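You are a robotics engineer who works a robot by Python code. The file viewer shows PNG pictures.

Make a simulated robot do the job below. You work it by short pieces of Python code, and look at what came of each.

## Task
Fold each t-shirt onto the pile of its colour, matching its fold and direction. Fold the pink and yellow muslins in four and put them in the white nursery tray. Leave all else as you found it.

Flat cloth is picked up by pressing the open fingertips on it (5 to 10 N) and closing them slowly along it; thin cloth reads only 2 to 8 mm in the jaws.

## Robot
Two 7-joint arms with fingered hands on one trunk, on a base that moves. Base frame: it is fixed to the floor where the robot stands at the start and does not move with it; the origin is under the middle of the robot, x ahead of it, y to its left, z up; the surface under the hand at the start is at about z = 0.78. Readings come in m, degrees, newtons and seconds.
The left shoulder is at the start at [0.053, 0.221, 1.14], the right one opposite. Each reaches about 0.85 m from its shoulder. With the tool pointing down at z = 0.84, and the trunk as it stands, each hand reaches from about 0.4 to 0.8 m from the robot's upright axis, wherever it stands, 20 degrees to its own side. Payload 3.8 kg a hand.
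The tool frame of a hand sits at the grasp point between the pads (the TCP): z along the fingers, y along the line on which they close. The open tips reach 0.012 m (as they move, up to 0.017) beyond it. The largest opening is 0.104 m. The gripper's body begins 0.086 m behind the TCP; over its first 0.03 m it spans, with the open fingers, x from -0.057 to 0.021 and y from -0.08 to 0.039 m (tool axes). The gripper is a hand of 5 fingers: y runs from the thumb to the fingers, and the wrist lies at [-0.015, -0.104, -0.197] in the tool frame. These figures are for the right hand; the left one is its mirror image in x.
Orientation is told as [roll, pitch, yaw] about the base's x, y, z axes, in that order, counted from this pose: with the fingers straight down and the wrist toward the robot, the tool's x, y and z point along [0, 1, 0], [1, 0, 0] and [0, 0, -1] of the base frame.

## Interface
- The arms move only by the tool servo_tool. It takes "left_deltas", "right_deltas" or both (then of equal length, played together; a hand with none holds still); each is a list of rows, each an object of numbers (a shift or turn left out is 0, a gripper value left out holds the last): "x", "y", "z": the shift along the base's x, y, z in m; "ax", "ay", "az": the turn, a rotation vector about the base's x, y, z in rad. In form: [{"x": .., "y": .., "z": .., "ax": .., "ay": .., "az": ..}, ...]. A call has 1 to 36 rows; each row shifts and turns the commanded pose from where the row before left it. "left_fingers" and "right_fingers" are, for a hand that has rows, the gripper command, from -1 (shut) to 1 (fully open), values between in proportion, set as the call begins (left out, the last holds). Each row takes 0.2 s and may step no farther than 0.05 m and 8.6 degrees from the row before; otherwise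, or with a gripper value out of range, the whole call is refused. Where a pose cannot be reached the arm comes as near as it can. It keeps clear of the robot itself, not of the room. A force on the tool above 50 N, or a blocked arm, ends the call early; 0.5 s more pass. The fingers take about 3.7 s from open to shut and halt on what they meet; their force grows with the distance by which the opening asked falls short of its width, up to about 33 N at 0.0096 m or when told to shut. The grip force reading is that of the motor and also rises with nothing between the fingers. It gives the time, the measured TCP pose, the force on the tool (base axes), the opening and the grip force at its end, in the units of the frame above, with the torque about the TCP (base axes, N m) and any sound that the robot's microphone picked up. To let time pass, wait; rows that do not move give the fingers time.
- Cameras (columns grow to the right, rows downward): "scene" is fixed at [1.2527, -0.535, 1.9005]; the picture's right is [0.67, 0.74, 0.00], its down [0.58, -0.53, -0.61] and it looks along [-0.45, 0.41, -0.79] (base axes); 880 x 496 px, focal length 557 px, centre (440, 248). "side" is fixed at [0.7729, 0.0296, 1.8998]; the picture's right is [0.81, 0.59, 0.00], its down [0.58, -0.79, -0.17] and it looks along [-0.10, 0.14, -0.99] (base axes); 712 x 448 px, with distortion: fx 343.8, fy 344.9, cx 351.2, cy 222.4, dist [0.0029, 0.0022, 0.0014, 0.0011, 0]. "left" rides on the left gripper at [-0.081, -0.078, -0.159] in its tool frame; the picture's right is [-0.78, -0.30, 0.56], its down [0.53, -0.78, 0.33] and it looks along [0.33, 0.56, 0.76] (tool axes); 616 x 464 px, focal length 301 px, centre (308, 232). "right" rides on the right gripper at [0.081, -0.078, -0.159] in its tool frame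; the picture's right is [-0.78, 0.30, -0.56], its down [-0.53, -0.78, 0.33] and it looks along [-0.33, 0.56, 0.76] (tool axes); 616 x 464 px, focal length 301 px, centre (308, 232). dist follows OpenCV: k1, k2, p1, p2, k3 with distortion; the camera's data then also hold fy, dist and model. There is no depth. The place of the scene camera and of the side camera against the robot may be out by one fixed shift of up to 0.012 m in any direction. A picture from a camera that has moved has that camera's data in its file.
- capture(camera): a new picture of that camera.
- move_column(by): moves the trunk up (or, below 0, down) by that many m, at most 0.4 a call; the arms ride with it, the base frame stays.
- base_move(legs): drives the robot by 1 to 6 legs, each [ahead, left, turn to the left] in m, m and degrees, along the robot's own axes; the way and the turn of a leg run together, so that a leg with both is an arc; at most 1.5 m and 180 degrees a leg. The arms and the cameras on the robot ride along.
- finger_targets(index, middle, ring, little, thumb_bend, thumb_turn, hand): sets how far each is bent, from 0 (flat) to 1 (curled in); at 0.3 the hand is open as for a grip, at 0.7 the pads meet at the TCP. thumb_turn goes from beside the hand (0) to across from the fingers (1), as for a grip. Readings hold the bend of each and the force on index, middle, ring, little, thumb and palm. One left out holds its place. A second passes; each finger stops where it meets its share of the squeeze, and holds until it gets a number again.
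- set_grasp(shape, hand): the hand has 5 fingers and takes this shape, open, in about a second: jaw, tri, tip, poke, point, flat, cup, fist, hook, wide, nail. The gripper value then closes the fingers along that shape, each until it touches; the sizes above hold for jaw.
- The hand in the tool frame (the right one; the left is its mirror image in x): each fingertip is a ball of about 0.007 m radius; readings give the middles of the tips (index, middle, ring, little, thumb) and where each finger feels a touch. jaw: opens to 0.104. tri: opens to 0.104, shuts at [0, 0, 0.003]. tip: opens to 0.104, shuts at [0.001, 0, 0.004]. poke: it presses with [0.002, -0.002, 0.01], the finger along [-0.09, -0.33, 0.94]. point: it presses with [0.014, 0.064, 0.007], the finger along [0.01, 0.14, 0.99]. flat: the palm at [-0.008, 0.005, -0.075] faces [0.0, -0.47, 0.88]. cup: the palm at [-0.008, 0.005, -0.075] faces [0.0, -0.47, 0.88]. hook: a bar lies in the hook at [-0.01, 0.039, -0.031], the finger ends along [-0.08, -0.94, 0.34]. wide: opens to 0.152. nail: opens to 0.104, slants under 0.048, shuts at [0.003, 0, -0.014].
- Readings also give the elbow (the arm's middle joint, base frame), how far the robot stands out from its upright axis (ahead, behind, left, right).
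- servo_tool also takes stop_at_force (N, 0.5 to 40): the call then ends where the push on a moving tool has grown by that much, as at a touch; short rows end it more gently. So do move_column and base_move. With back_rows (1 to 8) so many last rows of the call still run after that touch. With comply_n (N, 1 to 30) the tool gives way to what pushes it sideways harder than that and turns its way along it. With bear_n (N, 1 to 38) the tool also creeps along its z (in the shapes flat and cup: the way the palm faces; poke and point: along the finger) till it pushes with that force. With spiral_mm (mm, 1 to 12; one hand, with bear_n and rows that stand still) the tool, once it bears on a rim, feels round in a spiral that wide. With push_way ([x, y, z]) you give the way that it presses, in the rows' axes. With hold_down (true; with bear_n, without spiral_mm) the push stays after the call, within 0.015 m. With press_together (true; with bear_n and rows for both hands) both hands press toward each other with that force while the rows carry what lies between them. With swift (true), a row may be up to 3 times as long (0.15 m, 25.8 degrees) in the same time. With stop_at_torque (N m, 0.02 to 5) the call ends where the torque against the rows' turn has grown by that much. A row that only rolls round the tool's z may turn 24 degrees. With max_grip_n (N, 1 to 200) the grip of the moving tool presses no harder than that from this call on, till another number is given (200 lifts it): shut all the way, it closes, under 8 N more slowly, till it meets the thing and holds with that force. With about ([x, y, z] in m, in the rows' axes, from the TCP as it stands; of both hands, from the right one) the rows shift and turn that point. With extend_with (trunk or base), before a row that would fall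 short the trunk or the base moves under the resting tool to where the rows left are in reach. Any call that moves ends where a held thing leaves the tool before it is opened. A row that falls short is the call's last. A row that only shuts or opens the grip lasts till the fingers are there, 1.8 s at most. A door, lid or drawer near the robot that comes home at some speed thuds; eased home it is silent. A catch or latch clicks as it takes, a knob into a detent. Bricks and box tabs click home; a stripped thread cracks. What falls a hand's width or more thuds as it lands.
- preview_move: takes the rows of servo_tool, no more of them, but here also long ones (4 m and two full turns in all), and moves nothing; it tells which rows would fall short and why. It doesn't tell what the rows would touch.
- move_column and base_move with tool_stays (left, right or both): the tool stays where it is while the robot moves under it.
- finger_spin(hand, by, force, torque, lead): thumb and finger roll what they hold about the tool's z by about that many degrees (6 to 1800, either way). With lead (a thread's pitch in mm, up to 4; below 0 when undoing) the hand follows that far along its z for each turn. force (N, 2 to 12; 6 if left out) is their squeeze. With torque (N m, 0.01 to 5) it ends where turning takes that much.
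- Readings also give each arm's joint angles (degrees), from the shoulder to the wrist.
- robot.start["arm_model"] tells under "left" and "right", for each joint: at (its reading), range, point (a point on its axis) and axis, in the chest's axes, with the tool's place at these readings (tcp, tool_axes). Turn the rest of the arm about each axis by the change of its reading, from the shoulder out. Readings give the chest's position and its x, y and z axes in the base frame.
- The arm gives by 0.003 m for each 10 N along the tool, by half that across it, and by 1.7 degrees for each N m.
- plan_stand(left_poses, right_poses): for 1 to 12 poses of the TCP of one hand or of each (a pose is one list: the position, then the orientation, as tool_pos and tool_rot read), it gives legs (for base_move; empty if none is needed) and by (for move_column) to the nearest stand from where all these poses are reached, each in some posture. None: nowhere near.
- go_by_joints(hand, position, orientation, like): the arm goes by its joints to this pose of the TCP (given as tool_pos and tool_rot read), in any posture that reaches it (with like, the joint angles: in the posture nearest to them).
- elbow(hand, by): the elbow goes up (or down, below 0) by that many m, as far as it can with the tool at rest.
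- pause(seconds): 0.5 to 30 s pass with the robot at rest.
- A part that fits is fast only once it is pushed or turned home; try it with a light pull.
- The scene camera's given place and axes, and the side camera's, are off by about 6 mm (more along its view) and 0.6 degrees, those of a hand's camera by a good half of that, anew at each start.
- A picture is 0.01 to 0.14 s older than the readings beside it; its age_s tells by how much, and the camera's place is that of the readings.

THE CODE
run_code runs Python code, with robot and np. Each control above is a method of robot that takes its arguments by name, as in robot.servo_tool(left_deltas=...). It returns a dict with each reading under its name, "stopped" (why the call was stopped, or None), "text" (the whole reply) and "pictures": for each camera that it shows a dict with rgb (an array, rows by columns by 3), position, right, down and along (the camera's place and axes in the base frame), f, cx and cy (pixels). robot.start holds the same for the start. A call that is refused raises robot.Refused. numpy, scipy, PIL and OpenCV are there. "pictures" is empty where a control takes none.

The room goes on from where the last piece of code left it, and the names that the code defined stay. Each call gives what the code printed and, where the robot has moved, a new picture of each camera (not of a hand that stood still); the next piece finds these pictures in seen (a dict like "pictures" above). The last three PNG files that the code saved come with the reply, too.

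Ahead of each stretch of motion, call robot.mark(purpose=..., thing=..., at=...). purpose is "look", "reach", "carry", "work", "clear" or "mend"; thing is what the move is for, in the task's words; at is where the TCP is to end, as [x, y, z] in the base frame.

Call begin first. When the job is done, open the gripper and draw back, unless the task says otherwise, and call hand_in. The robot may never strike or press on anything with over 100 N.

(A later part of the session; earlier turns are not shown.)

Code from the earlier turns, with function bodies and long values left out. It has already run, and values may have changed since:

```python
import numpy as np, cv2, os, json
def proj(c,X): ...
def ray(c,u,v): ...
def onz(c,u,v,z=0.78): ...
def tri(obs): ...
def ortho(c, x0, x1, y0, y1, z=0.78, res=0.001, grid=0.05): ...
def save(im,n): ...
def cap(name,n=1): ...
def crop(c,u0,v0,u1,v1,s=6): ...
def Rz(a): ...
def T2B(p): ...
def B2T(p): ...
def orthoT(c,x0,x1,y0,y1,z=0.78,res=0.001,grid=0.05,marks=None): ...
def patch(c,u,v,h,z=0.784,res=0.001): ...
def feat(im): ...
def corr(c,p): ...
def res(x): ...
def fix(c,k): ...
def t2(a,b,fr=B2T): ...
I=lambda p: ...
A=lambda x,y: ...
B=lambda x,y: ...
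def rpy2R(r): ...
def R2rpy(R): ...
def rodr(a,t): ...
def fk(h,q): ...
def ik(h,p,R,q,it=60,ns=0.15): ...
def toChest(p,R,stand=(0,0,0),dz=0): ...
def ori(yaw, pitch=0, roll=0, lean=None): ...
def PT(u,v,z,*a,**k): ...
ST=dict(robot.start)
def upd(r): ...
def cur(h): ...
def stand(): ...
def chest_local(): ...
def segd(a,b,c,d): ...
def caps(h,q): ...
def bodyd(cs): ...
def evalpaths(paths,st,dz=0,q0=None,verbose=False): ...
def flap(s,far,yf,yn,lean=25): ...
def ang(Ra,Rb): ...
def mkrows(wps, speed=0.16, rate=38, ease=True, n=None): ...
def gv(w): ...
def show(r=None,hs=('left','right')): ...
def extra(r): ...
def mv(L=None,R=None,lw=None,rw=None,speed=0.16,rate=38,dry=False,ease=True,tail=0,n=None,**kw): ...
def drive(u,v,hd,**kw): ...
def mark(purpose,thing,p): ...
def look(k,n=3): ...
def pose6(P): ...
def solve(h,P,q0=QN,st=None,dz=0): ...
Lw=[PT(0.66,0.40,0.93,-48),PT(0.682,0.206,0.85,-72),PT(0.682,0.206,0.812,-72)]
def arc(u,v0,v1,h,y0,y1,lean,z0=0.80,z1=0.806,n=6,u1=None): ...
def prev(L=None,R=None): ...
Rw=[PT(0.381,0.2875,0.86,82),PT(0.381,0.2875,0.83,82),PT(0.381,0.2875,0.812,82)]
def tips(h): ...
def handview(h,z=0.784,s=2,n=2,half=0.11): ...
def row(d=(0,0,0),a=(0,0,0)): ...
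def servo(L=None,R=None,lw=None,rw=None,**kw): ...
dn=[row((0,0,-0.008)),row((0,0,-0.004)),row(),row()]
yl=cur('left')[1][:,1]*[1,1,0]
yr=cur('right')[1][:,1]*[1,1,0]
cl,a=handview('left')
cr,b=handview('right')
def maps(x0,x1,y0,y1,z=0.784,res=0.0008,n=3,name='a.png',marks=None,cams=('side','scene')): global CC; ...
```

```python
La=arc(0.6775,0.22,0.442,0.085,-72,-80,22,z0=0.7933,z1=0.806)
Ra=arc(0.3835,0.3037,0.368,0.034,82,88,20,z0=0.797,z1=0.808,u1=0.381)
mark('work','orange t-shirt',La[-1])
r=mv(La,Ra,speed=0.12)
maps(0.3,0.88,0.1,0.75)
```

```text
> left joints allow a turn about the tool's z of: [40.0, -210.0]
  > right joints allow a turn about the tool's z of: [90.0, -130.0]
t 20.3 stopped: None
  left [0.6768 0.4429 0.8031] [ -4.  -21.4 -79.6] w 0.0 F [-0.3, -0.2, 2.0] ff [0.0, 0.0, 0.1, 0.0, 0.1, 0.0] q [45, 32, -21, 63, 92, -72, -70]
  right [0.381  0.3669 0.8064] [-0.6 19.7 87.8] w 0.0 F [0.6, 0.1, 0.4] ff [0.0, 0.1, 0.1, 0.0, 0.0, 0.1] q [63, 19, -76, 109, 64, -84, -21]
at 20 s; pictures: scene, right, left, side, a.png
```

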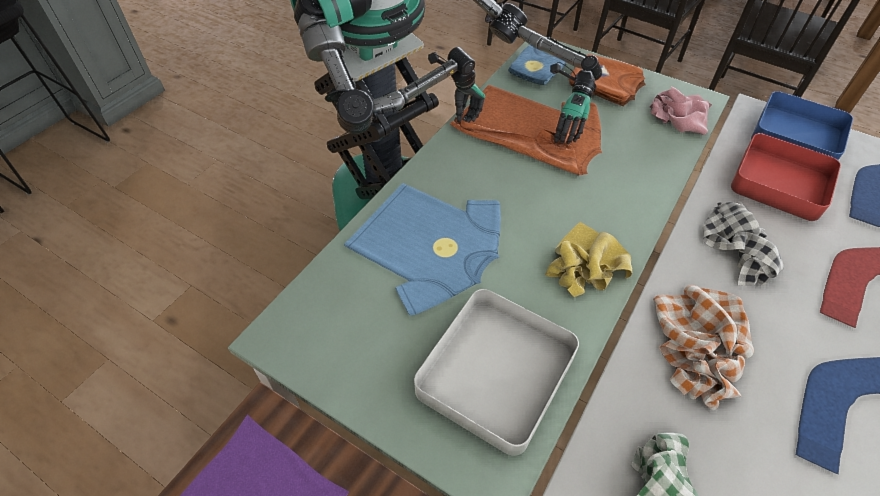

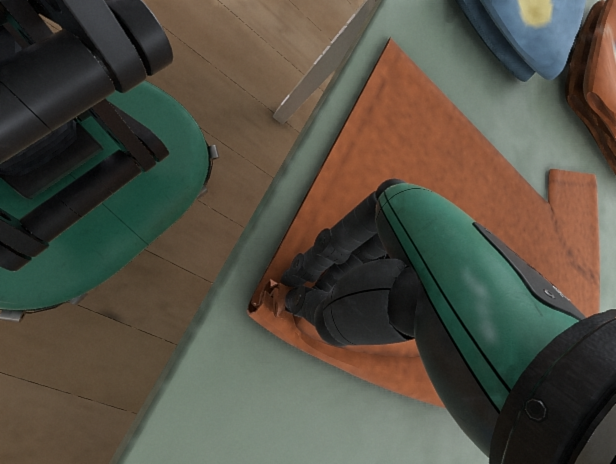

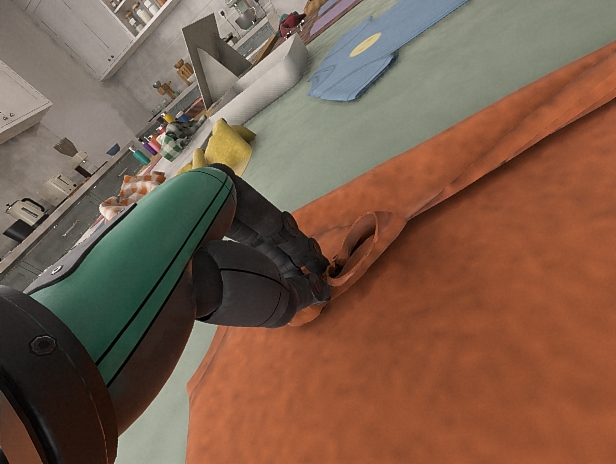

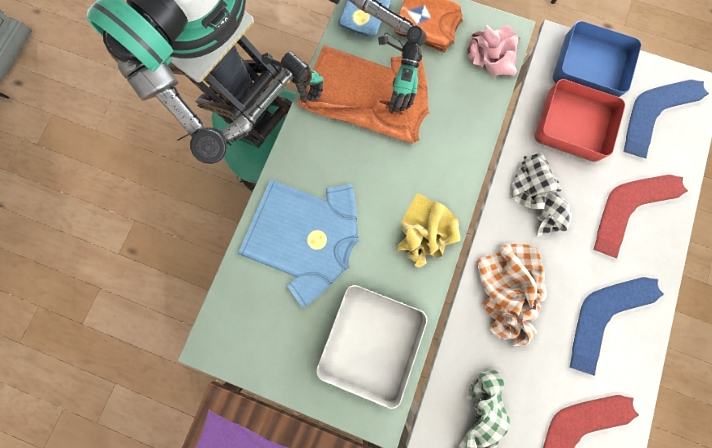

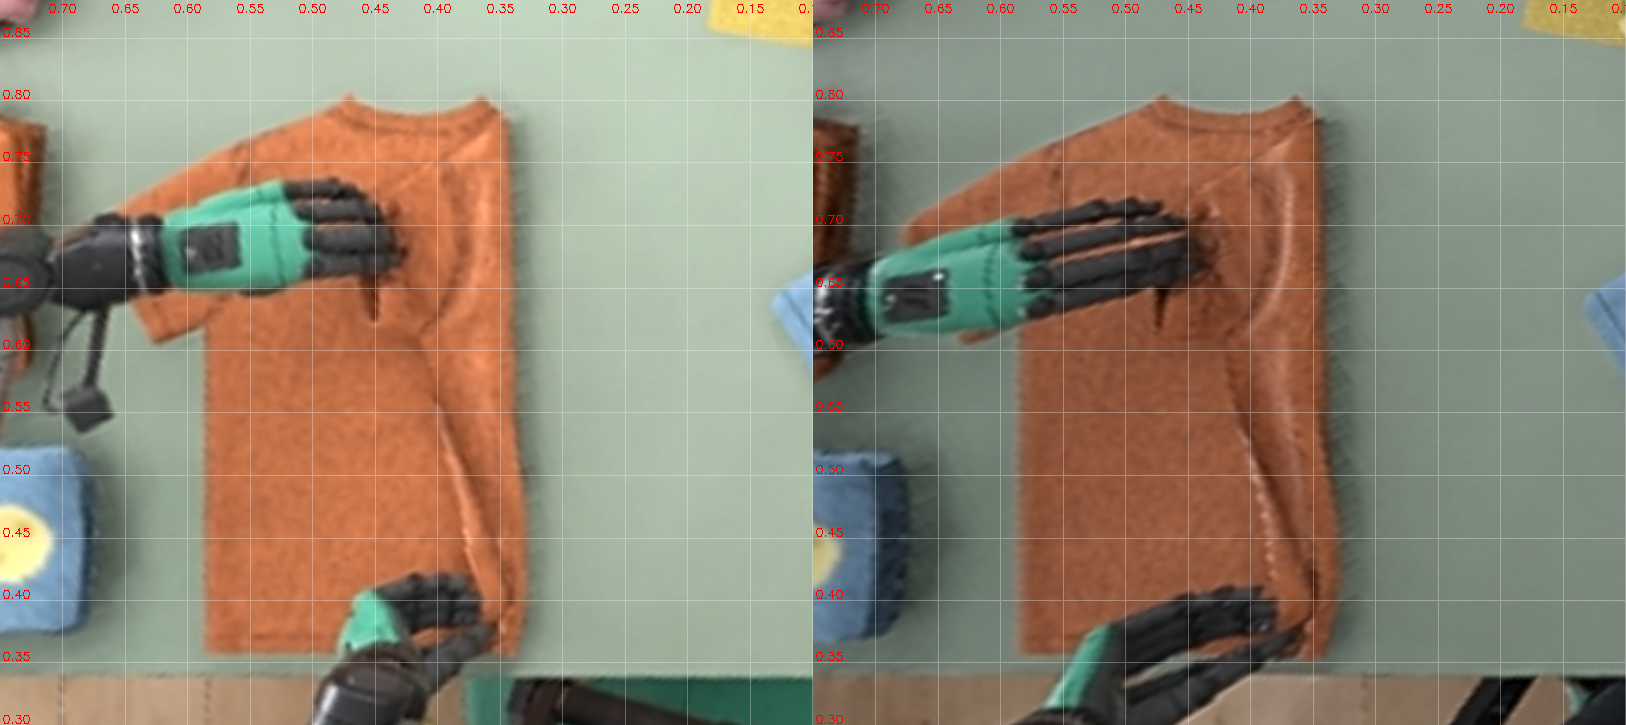

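```python
mark('clear','orange t-shirt',[0.677,0.47,0.83])
r=servo([row((0,0.002,0.001))]*4,[row((0,0.002,0.0005))]*4,lw=0.028,rw=0.028)
maps(0.3,0.88,0.1,0.75)
cl=look('left');cr=look('right')
save(np.hstack([crop(cl,260,180,460,360,4),crop(cr,230,220,430,400,4)]),'b.png')
```

```text
> left joints allow a turn about the tool's z of: [40.0, -210.0]
  > right joints allow a turn about the tool's z of: [90.0, -120.0]
t 21.6 stopped: None
  left [0.6769 0.4514 0.8057] [ -4.  -21.2 -79.6] w 0.0294 F [0.0, 0.3, -0.3] ff [0.1, 0.0, 0.0, 0.0, 0.0, 0.0] q [45, 33, -20, 64, 93, -72, -70]
  right [0.3815 0.3753 0.8081] [-0.6 19.7 87.8] w 0.0277 F [0.2, -0.1, 0.1] ff [0.1, 0.0, 0.0, 0.0, 0.1, 0.1] q [64, 18, -76, 108, 64, -85, -20]
at 22 s; pictures: scene, right, left, side, a.png, b.png
```

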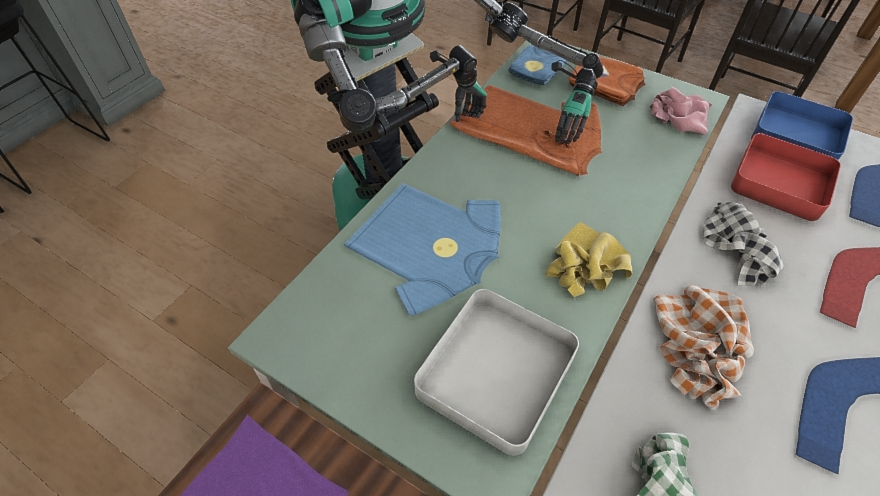

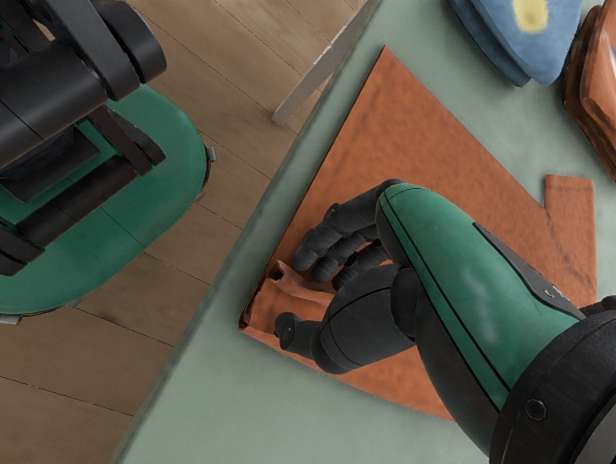

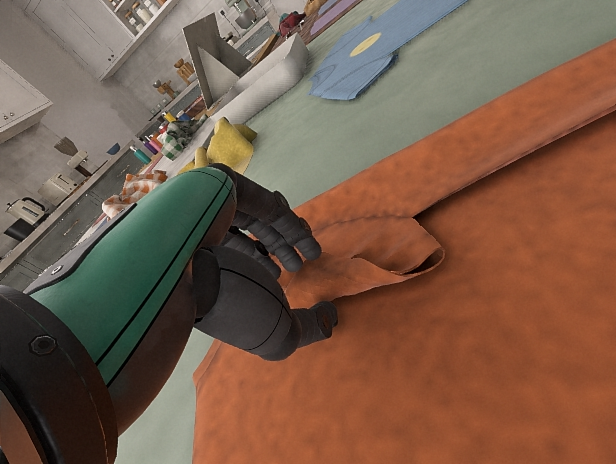

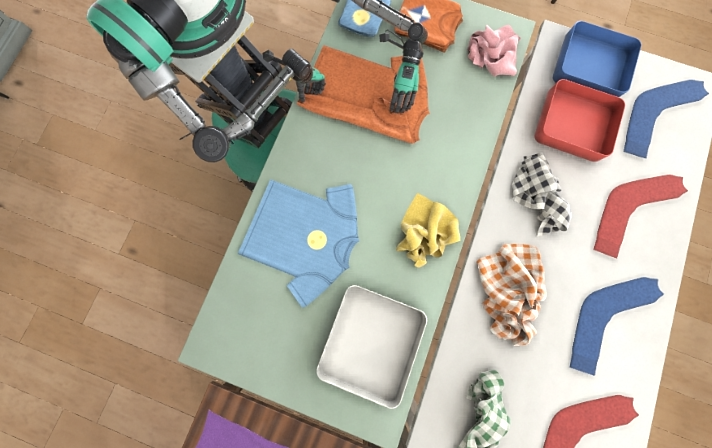

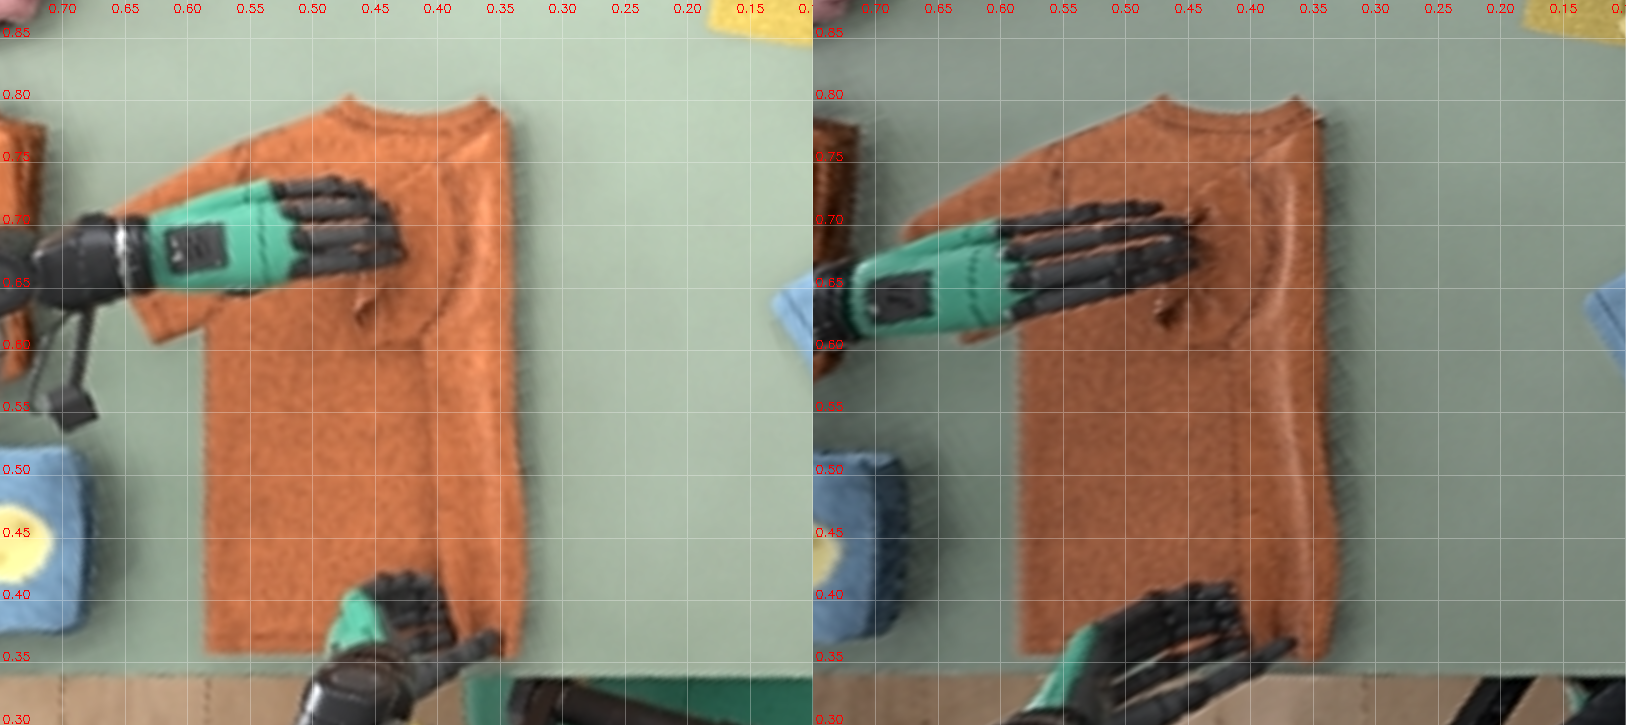

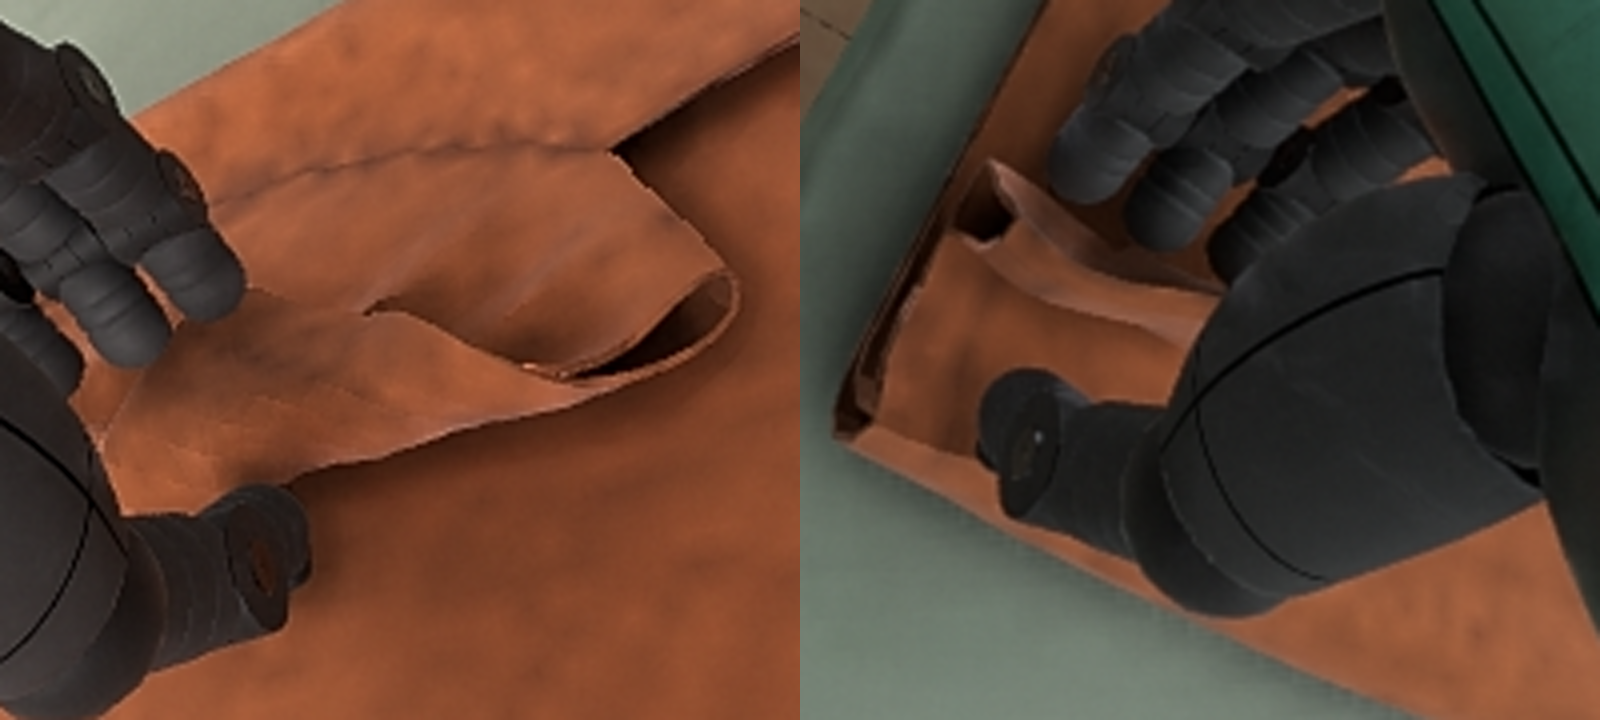

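```python
L1=[PT(0.672,0.485,0.802,-80,lean=(0,1,20)),PT(0.675,0.53,0.808,-80,lean=(0,1,15)),PT(0.688,0.60,0.83,-82,lean=(0,1,5)),PT(0.688,0.646,0.812,-82)]
R1=[PT(0.38,0.40,0.806,88,lean=(0,1,18)),PT(0.38,0.44,0.811,86,lean=(0,1,13)),PT(0.38,0.51,0.83,83,lean=(0,1,4)),PT(0.378,0.5585,0.814,82)]
La=arc(0.69,0.63,0.39,0.085,-82,-80,20,z0=0.794,z1=0.809)
Ra=arc(0.376,0.543,0.47,0.034,82,88,22,z0=0.797,z1=0.808)
prev(L1+La,R1+Ra)
```

```text
every row is in reach
left fingertips at the last pose, as now bent (base frame): [[0.566, 0.538, 0.798], [0.582, 0.546, 0.799], [0.597, 0.55, 0.804], [0.614, 0.551, 0.816], [0.554, 0.577, 0.814]]
right fingertips at the last pose, as now bent (base frame): [[0.228, 0.571, 0.812], [0.244, 0.575, 0.812], [0.26, 0.578, 0.816], [0.277, 0.579, 0.828], [0.243, 0.533, 0.797]]
at 22 s; pictures: scene, side
```

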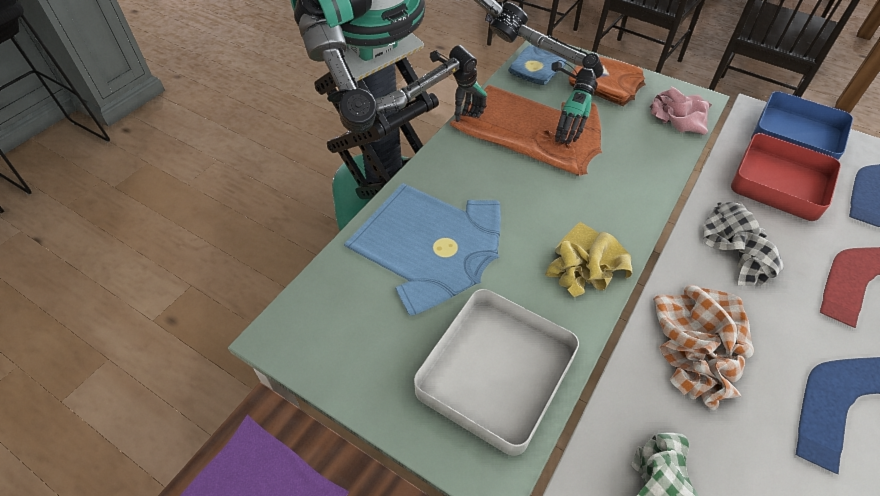

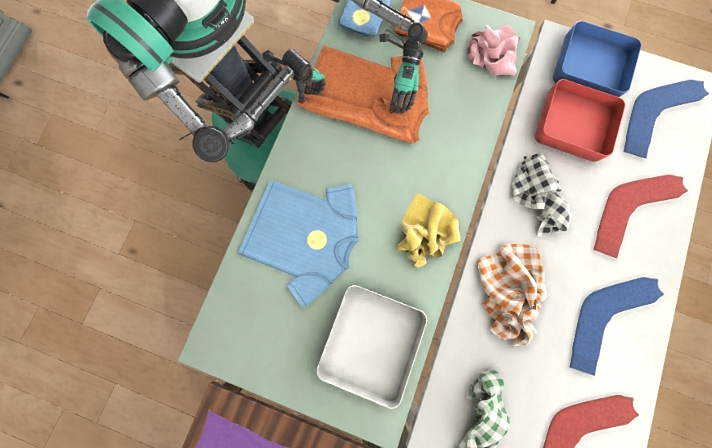

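```python
L1[0]=PT(0.672,0.485,0.804,-80,lean=(0,1,19))
mark('reach','orange t-shirt',L1[-1])
r=mv(L1,R1,lw=0.034,rw=0.032,speed=0.13)
maps(0.3,0.88,0.1,0.75)
cl,a=handview('left');cr,b=handview('right')
save(np.hstack([a[200:800,300:1100],b[200:800,130:930]]),'b.png')
```

```text
> left joints allow a turn about the tool's z of: [30.0, -170.0]
  > right joints allow a turn about the tool's z of: [80.0, -70.0]
t 24.4 stopped: None
  left [0.6889 0.6462 0.812 ] [  0.1  -0.4 -81.9] w 0.0344 F [0.5, 0.0, -0.3] ff [0.0, 0.0, 0.0, 0.0, 0.0, 0.0] q [51, 47, -22, 56, 85, -86, -78]
  right [0.3779 0.5591 0.8135] [ 0.   0.4 82.1] w 0.0319 F [-0.1, -0.2, 0.0] ff [0.0, 0.0, 0.1, 0.0, 0.0, 0.1] q [59, -2, -79, 95, 56, -66, -10]
at 24 s; pictures: scene, right, left, side, a.png, b.png
```

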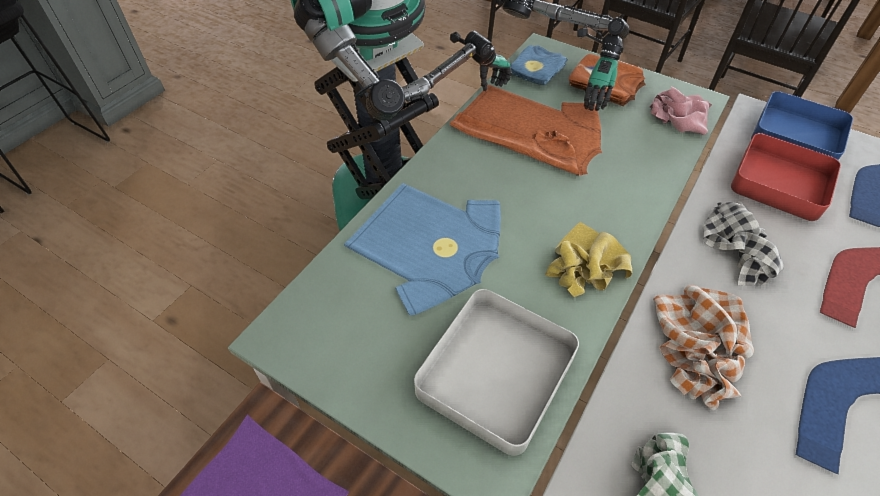

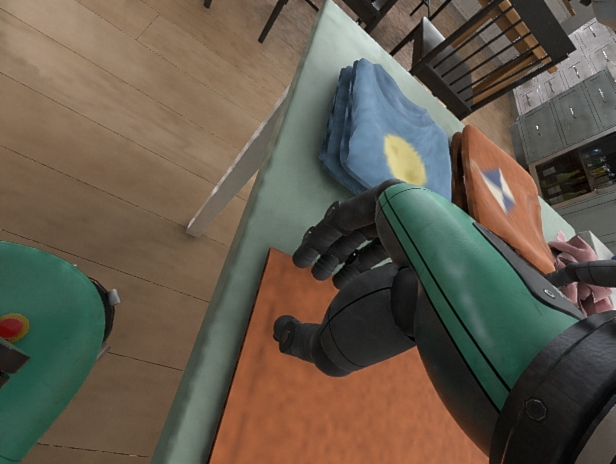

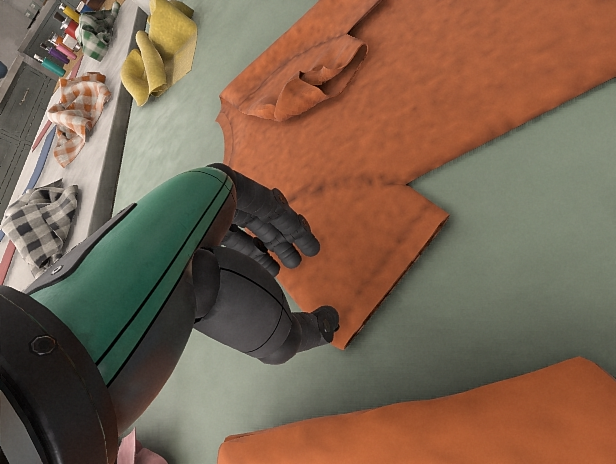

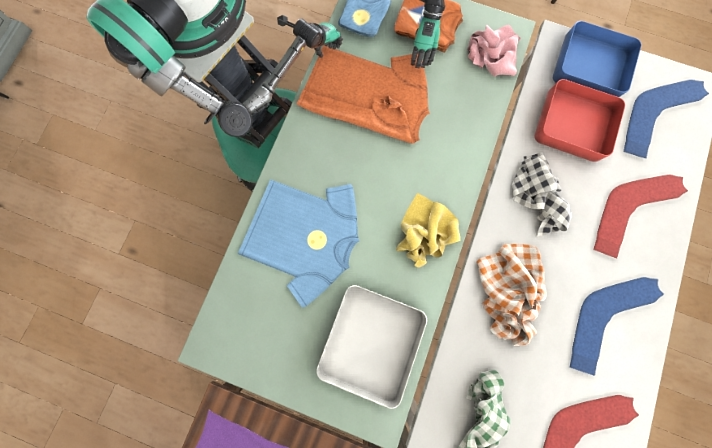

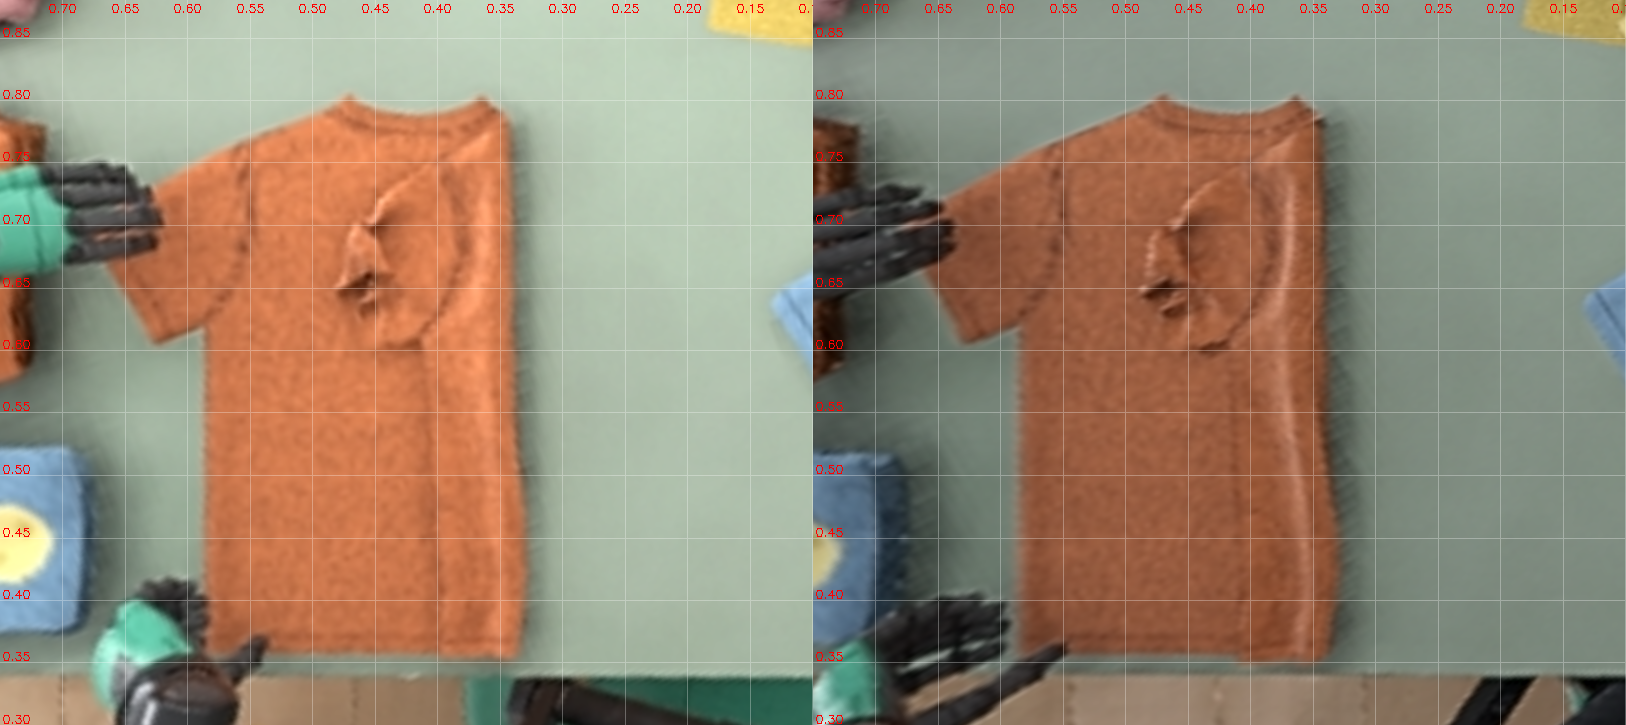

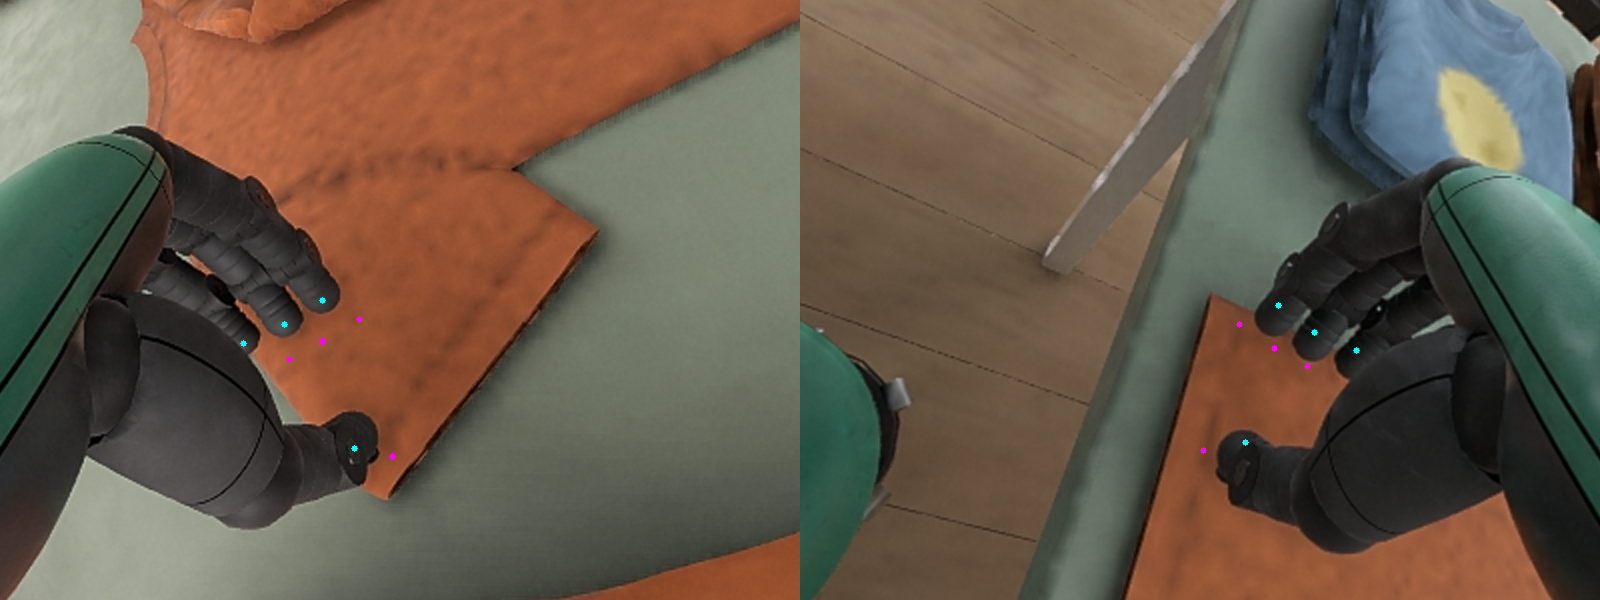

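```python
cl=look('left',4)
save(np.hstack([crop(cl,210,0,400,150,5),cv2.resize(crop(CC['scene'],515,110,610,185,5),(950,750))]),'a.png')
```

```text
at 24 s; pictures: a.png
```

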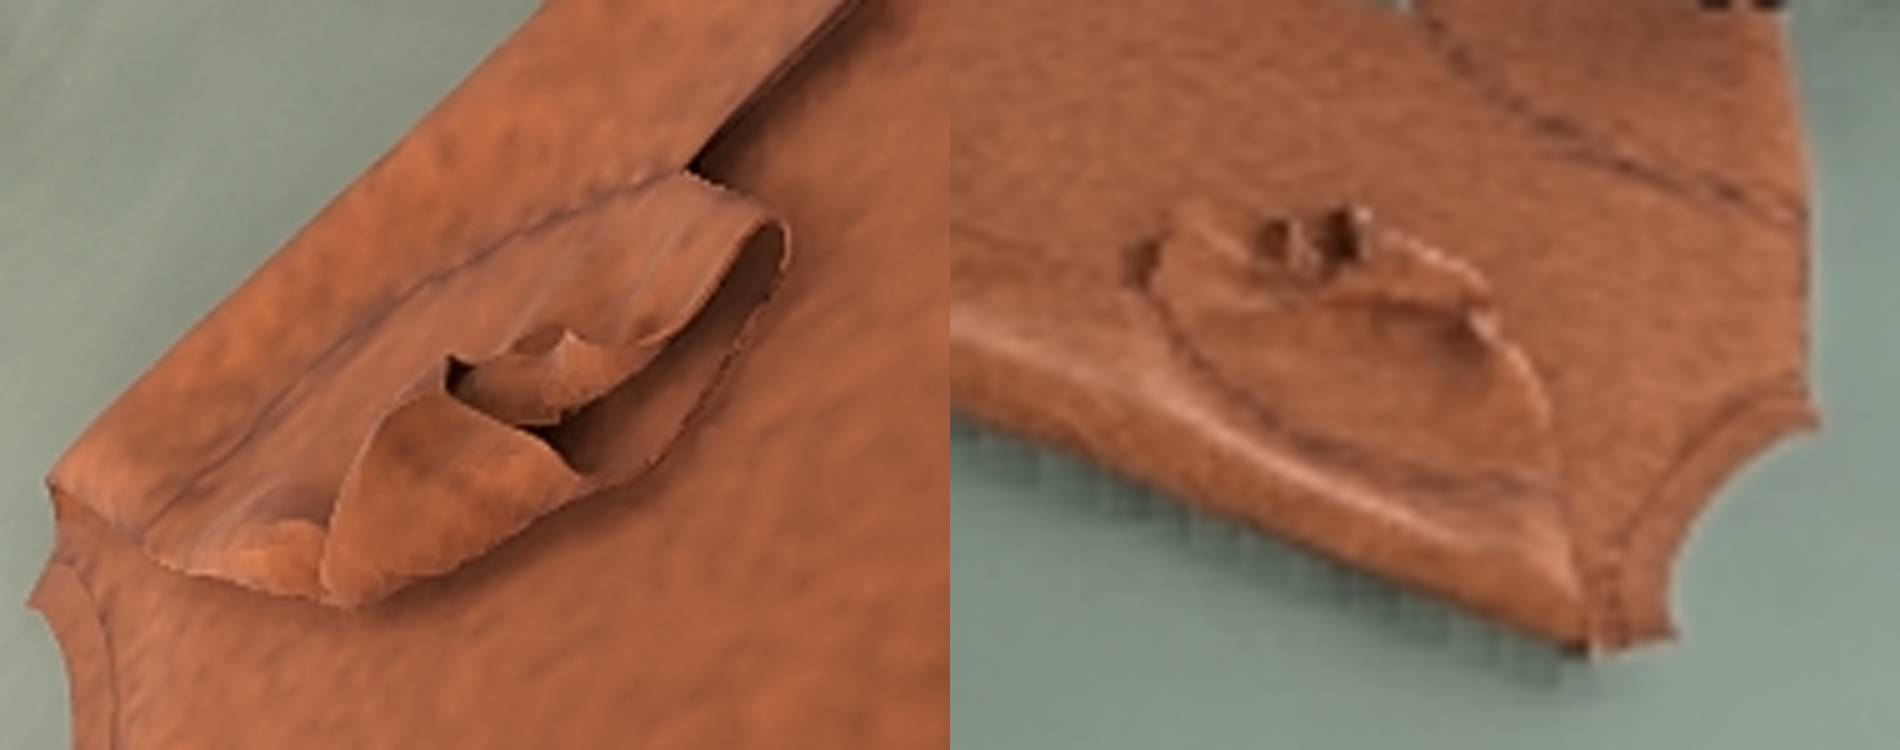

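```python
mark('reach','orange t-shirt',[0.69,0.635,0.795])
r=servo([row((0,0.003,-0.009)),row((0,0.001,-0.004)),row(),row()],[row((0,0.002,-0.009)),row((0,0,-0.004)),row(),row()],lw=0.028,bear_n=6)
yl=cur('left')[1][:,1]*[1,1,0];yr=cur('right')[1][:,1]*[1,1,0]
r=servo([row(yl*0.0035)]*4+[row()]*3,[row(-yr*0.004)]*4+[row()]*3,lw=0,rw=0,bear_n=6)
maps(0.3,0.88,0.1,0.75)
cl=look('left');cr=look('right')
save(np.hstack([crop(cl,260,200,460,380,4),crop(cr,230,220,430,400,4)]),'b.png')
```

```text
> left joints allow a turn about the tool's z of: [20.0, -180.0]
  > right joints allow a turn about the tool's z of: [80.0, -60.0]
t 25.7 stopped: None
  left [0.6877 0.6493 0.7935] [  0.1  -0.4 -81.9] w 0.0272 F [0.2, 0.6, 2.4] ff [0.1, 0.1, 0.0, 0.0, 0.0, 0.1] q [50, 46, -22, 54, 85, -84, -80]
  right [0.3773 0.5613 0.7965] [-0.1  0.1 82.1] w 0.0325 F [0.4, -0.8, 6.4] ff [0.1, 0.0, 0.0, 0.0, 0.1, 0.0] q [57, -2, -80, 93, 55, -64, -11]
  > left joints allow a turn about the tool's z of: [30.0, -210.0]
  > right joints allow a turn about the tool's z of: [90.0, -70.0]
t 27.7 stopped: None
  left [0.69   0.6348 0.7943] [  0.3  -0.5 -82. ] w 0.0 F [-1.0, 0.2, 6.3] ff [0.0, 0.0, 0.0, 0.0, 0.0, 0.0] q [50, 45, -22, 55, 84, -84, -79]
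  right [0.3741 0.5451 0.7972] [-0.3  0.1 82.2] w 0.0 F [-0.1, -0.6, 6.5] ff [0.1, 0.0, 0.0, 0.0, 0.0, 0.0] q [57, 1, -80, 96, 56, -65, -11]
at 28 s; pictures: scene, right, left, side, a.png, b.png
```

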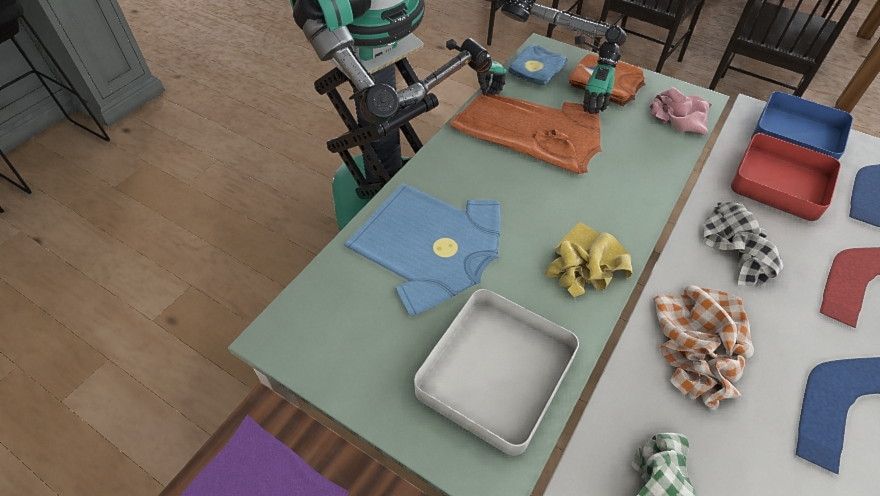

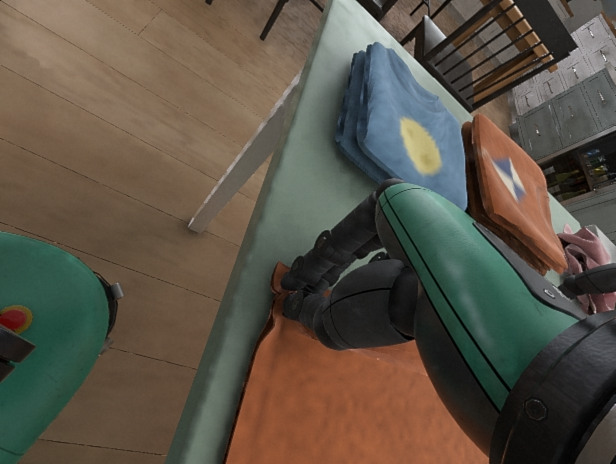

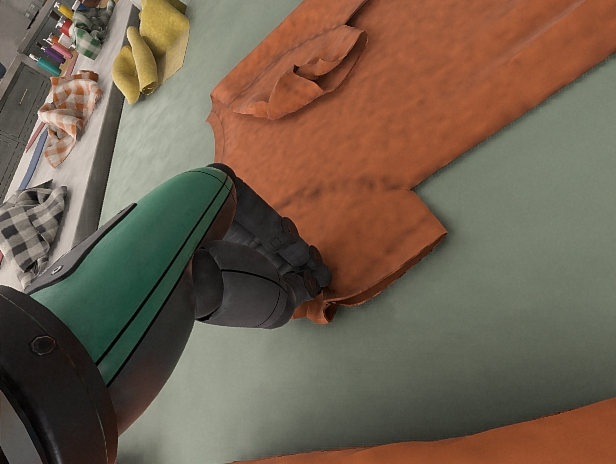

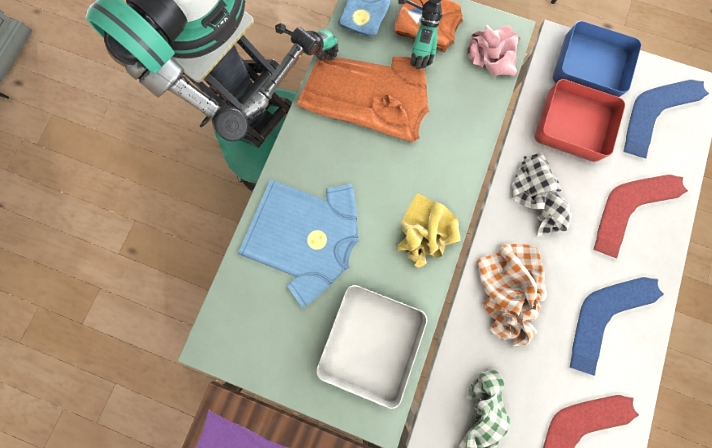

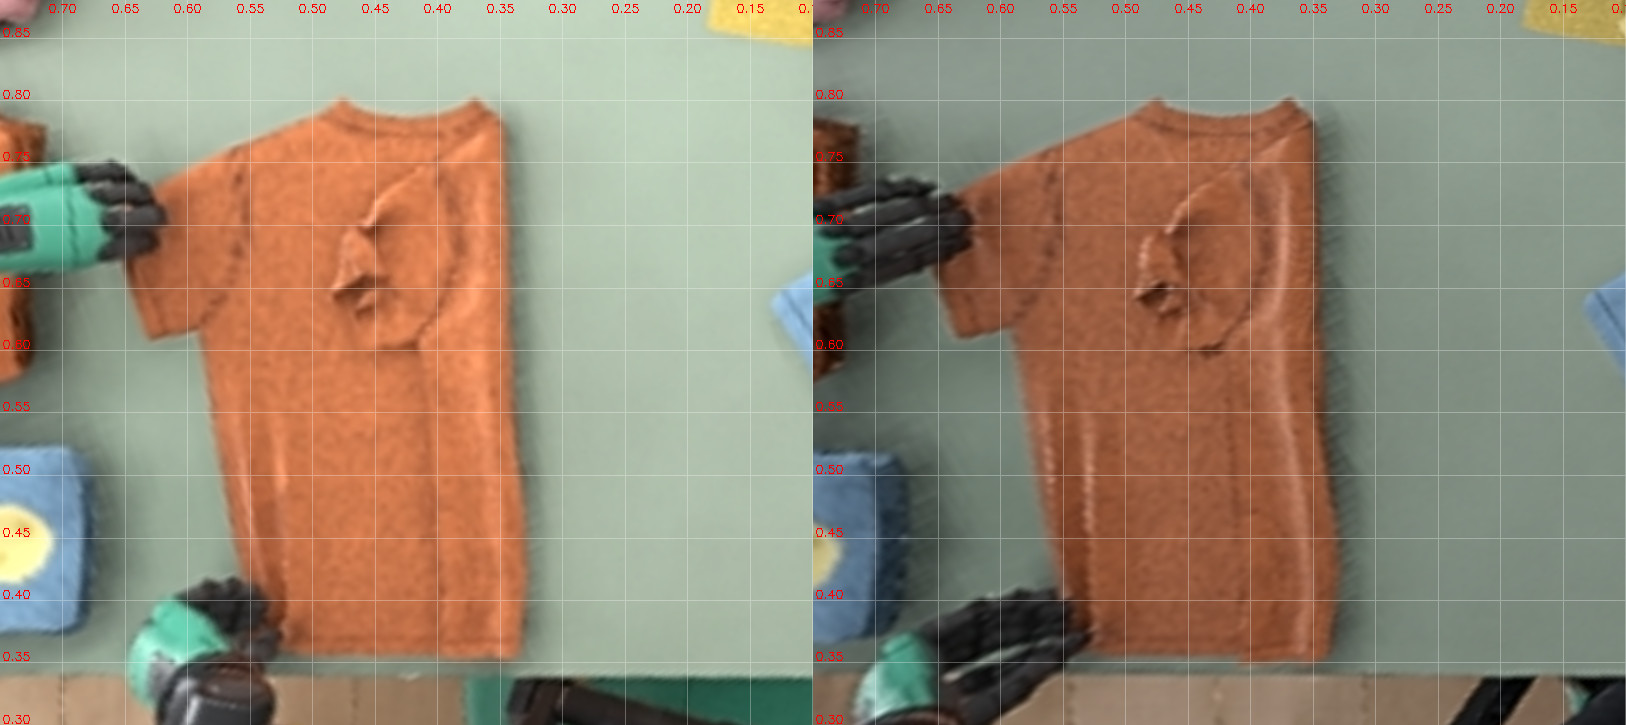

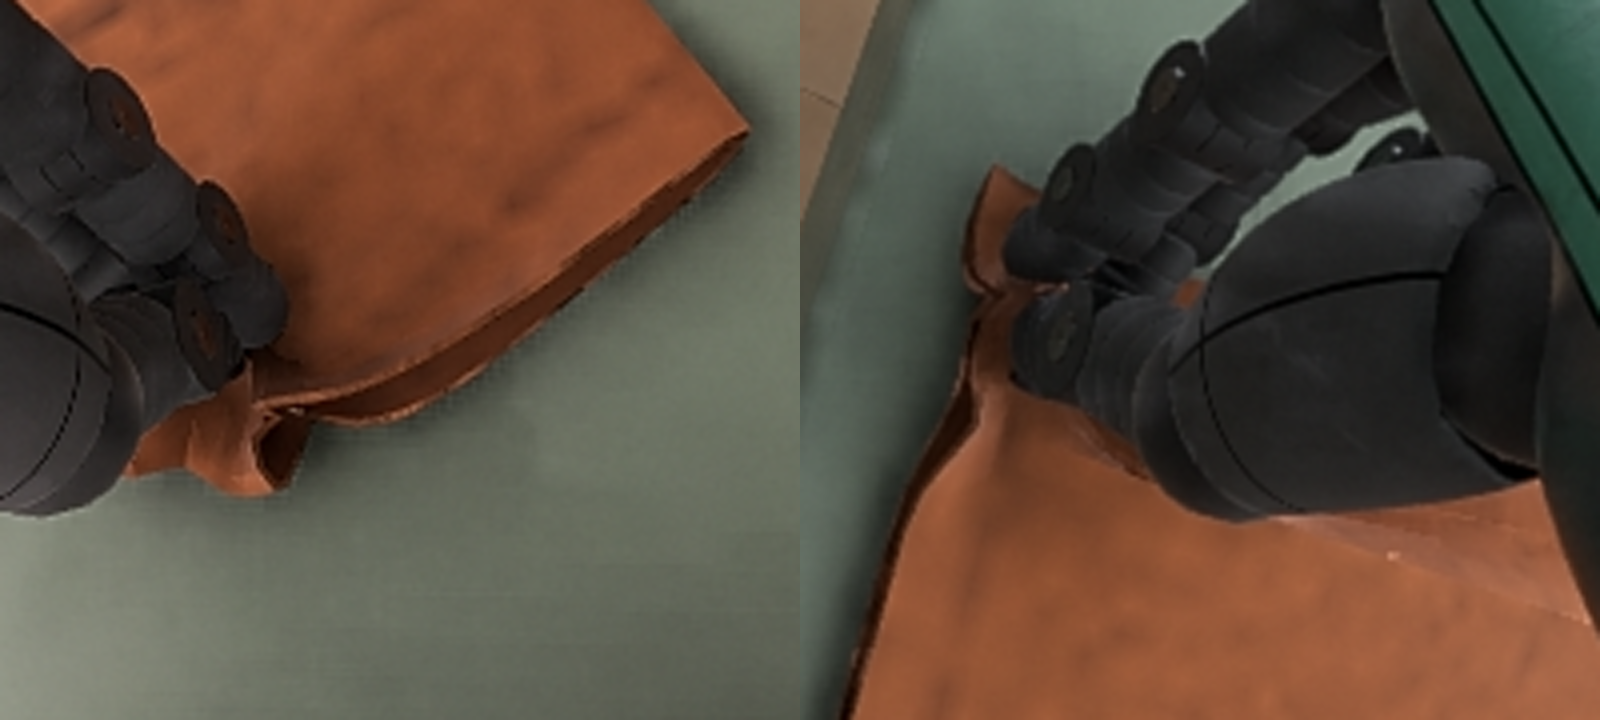

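```python
La=arc(0.69,0.6348,0.414,0.085,-82,-78,30,z0=0.7943,z1=0.814,u1=0.688)
Ra=arc(0.3741,0.5451,0.472,0.034,82,88,30,z0=0.797,z1=0.809,u1=0.376)
prev(La,Ra)
mv(La,Ra,dry=True)
```

```text
every row is in reach
left fingertips at the last pose, as now bent (base frame): [[0.549, 0.58, 0.807], [0.567, 0.588, 0.807], [0.579, 0.594, 0.813], [0.596, 0.593, 0.824], [0.556, 0.584, 0.811]]
right fingertips at the last pose, as now bent (base frame): [[0.232, 0.558, 0.805], [0.247, 0.561, 0.804], [0.266, 0.561, 0.804], [0.283, 0.559, 0.816], [0.241, 0.548, 0.799]]
rows 11 {'mg': 25.0, 'er': 0.0, 'body': 0.082, 'arms': 0.141, 'elb': 0.92}
every row is in reach
left fingertips at the last pose, as now bent (base frame): [[0.549, 0.58, 0.807], [0.566, 0.588, 0.807], [0.579, 0.594, 0.812], [0.596, 0.593, 0.824], [0.556, 0.584, 0.81]]
right fingertips at the last pose, as now bent (base frame): [[0.232, 0.558, 0.805], [0.247, 0.561, 0.804], [0.266, 0.561, 0.804], [0.283, 0.559, 0.816], [0.241, 0.548, 0.799]]
at 28 s; pictures: scene, side
```

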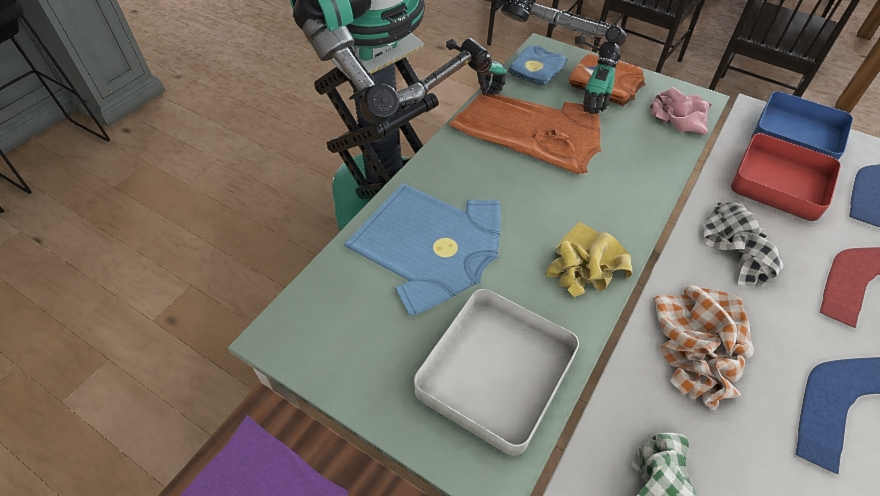

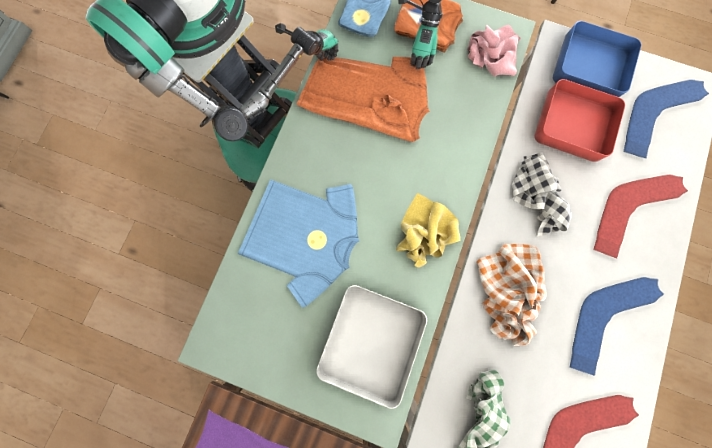

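```python
mark('work','orange t-shirt',La[-1])
r=mv(La,Ra,speed=0.12)
maps(0.3,0.88,0.2,0.7)
cl=look('left');cr=look('right')
save(np.hstack([crop(cl,260,200,460,380,4),crop(cr,230,220,430,400,4)]),'b.png')
```

```text
> left joints allow a turn about the tool's z of: [20.0, -130.0]
  > right joints allow a turn about the tool's z of: [110.0, -160.0]
t 31.6 stopped: None
  left [0.6886 0.4153 0.8098] [  7.   29.2 -76. ] w 0.0 F [0.2, 0.2, 0.4] ff [0.1, 0.1, 0.0, 0.1, 0.1, 0.1] q [69, 19, -49, 56, 50, -87, -40]
  right [0.3774 0.471  0.8058] [  1.5 -29.6  87.6] w 0.0 F [0.2, 0.0, 0.8] ff [0.0, 0.0, 0.1, 0.0, 0.0, 0.0] q [41, 23, -65, 104, 90, -49, -56]
at 32 s; pictures: scene, right, left, side, a.png, b.png
```

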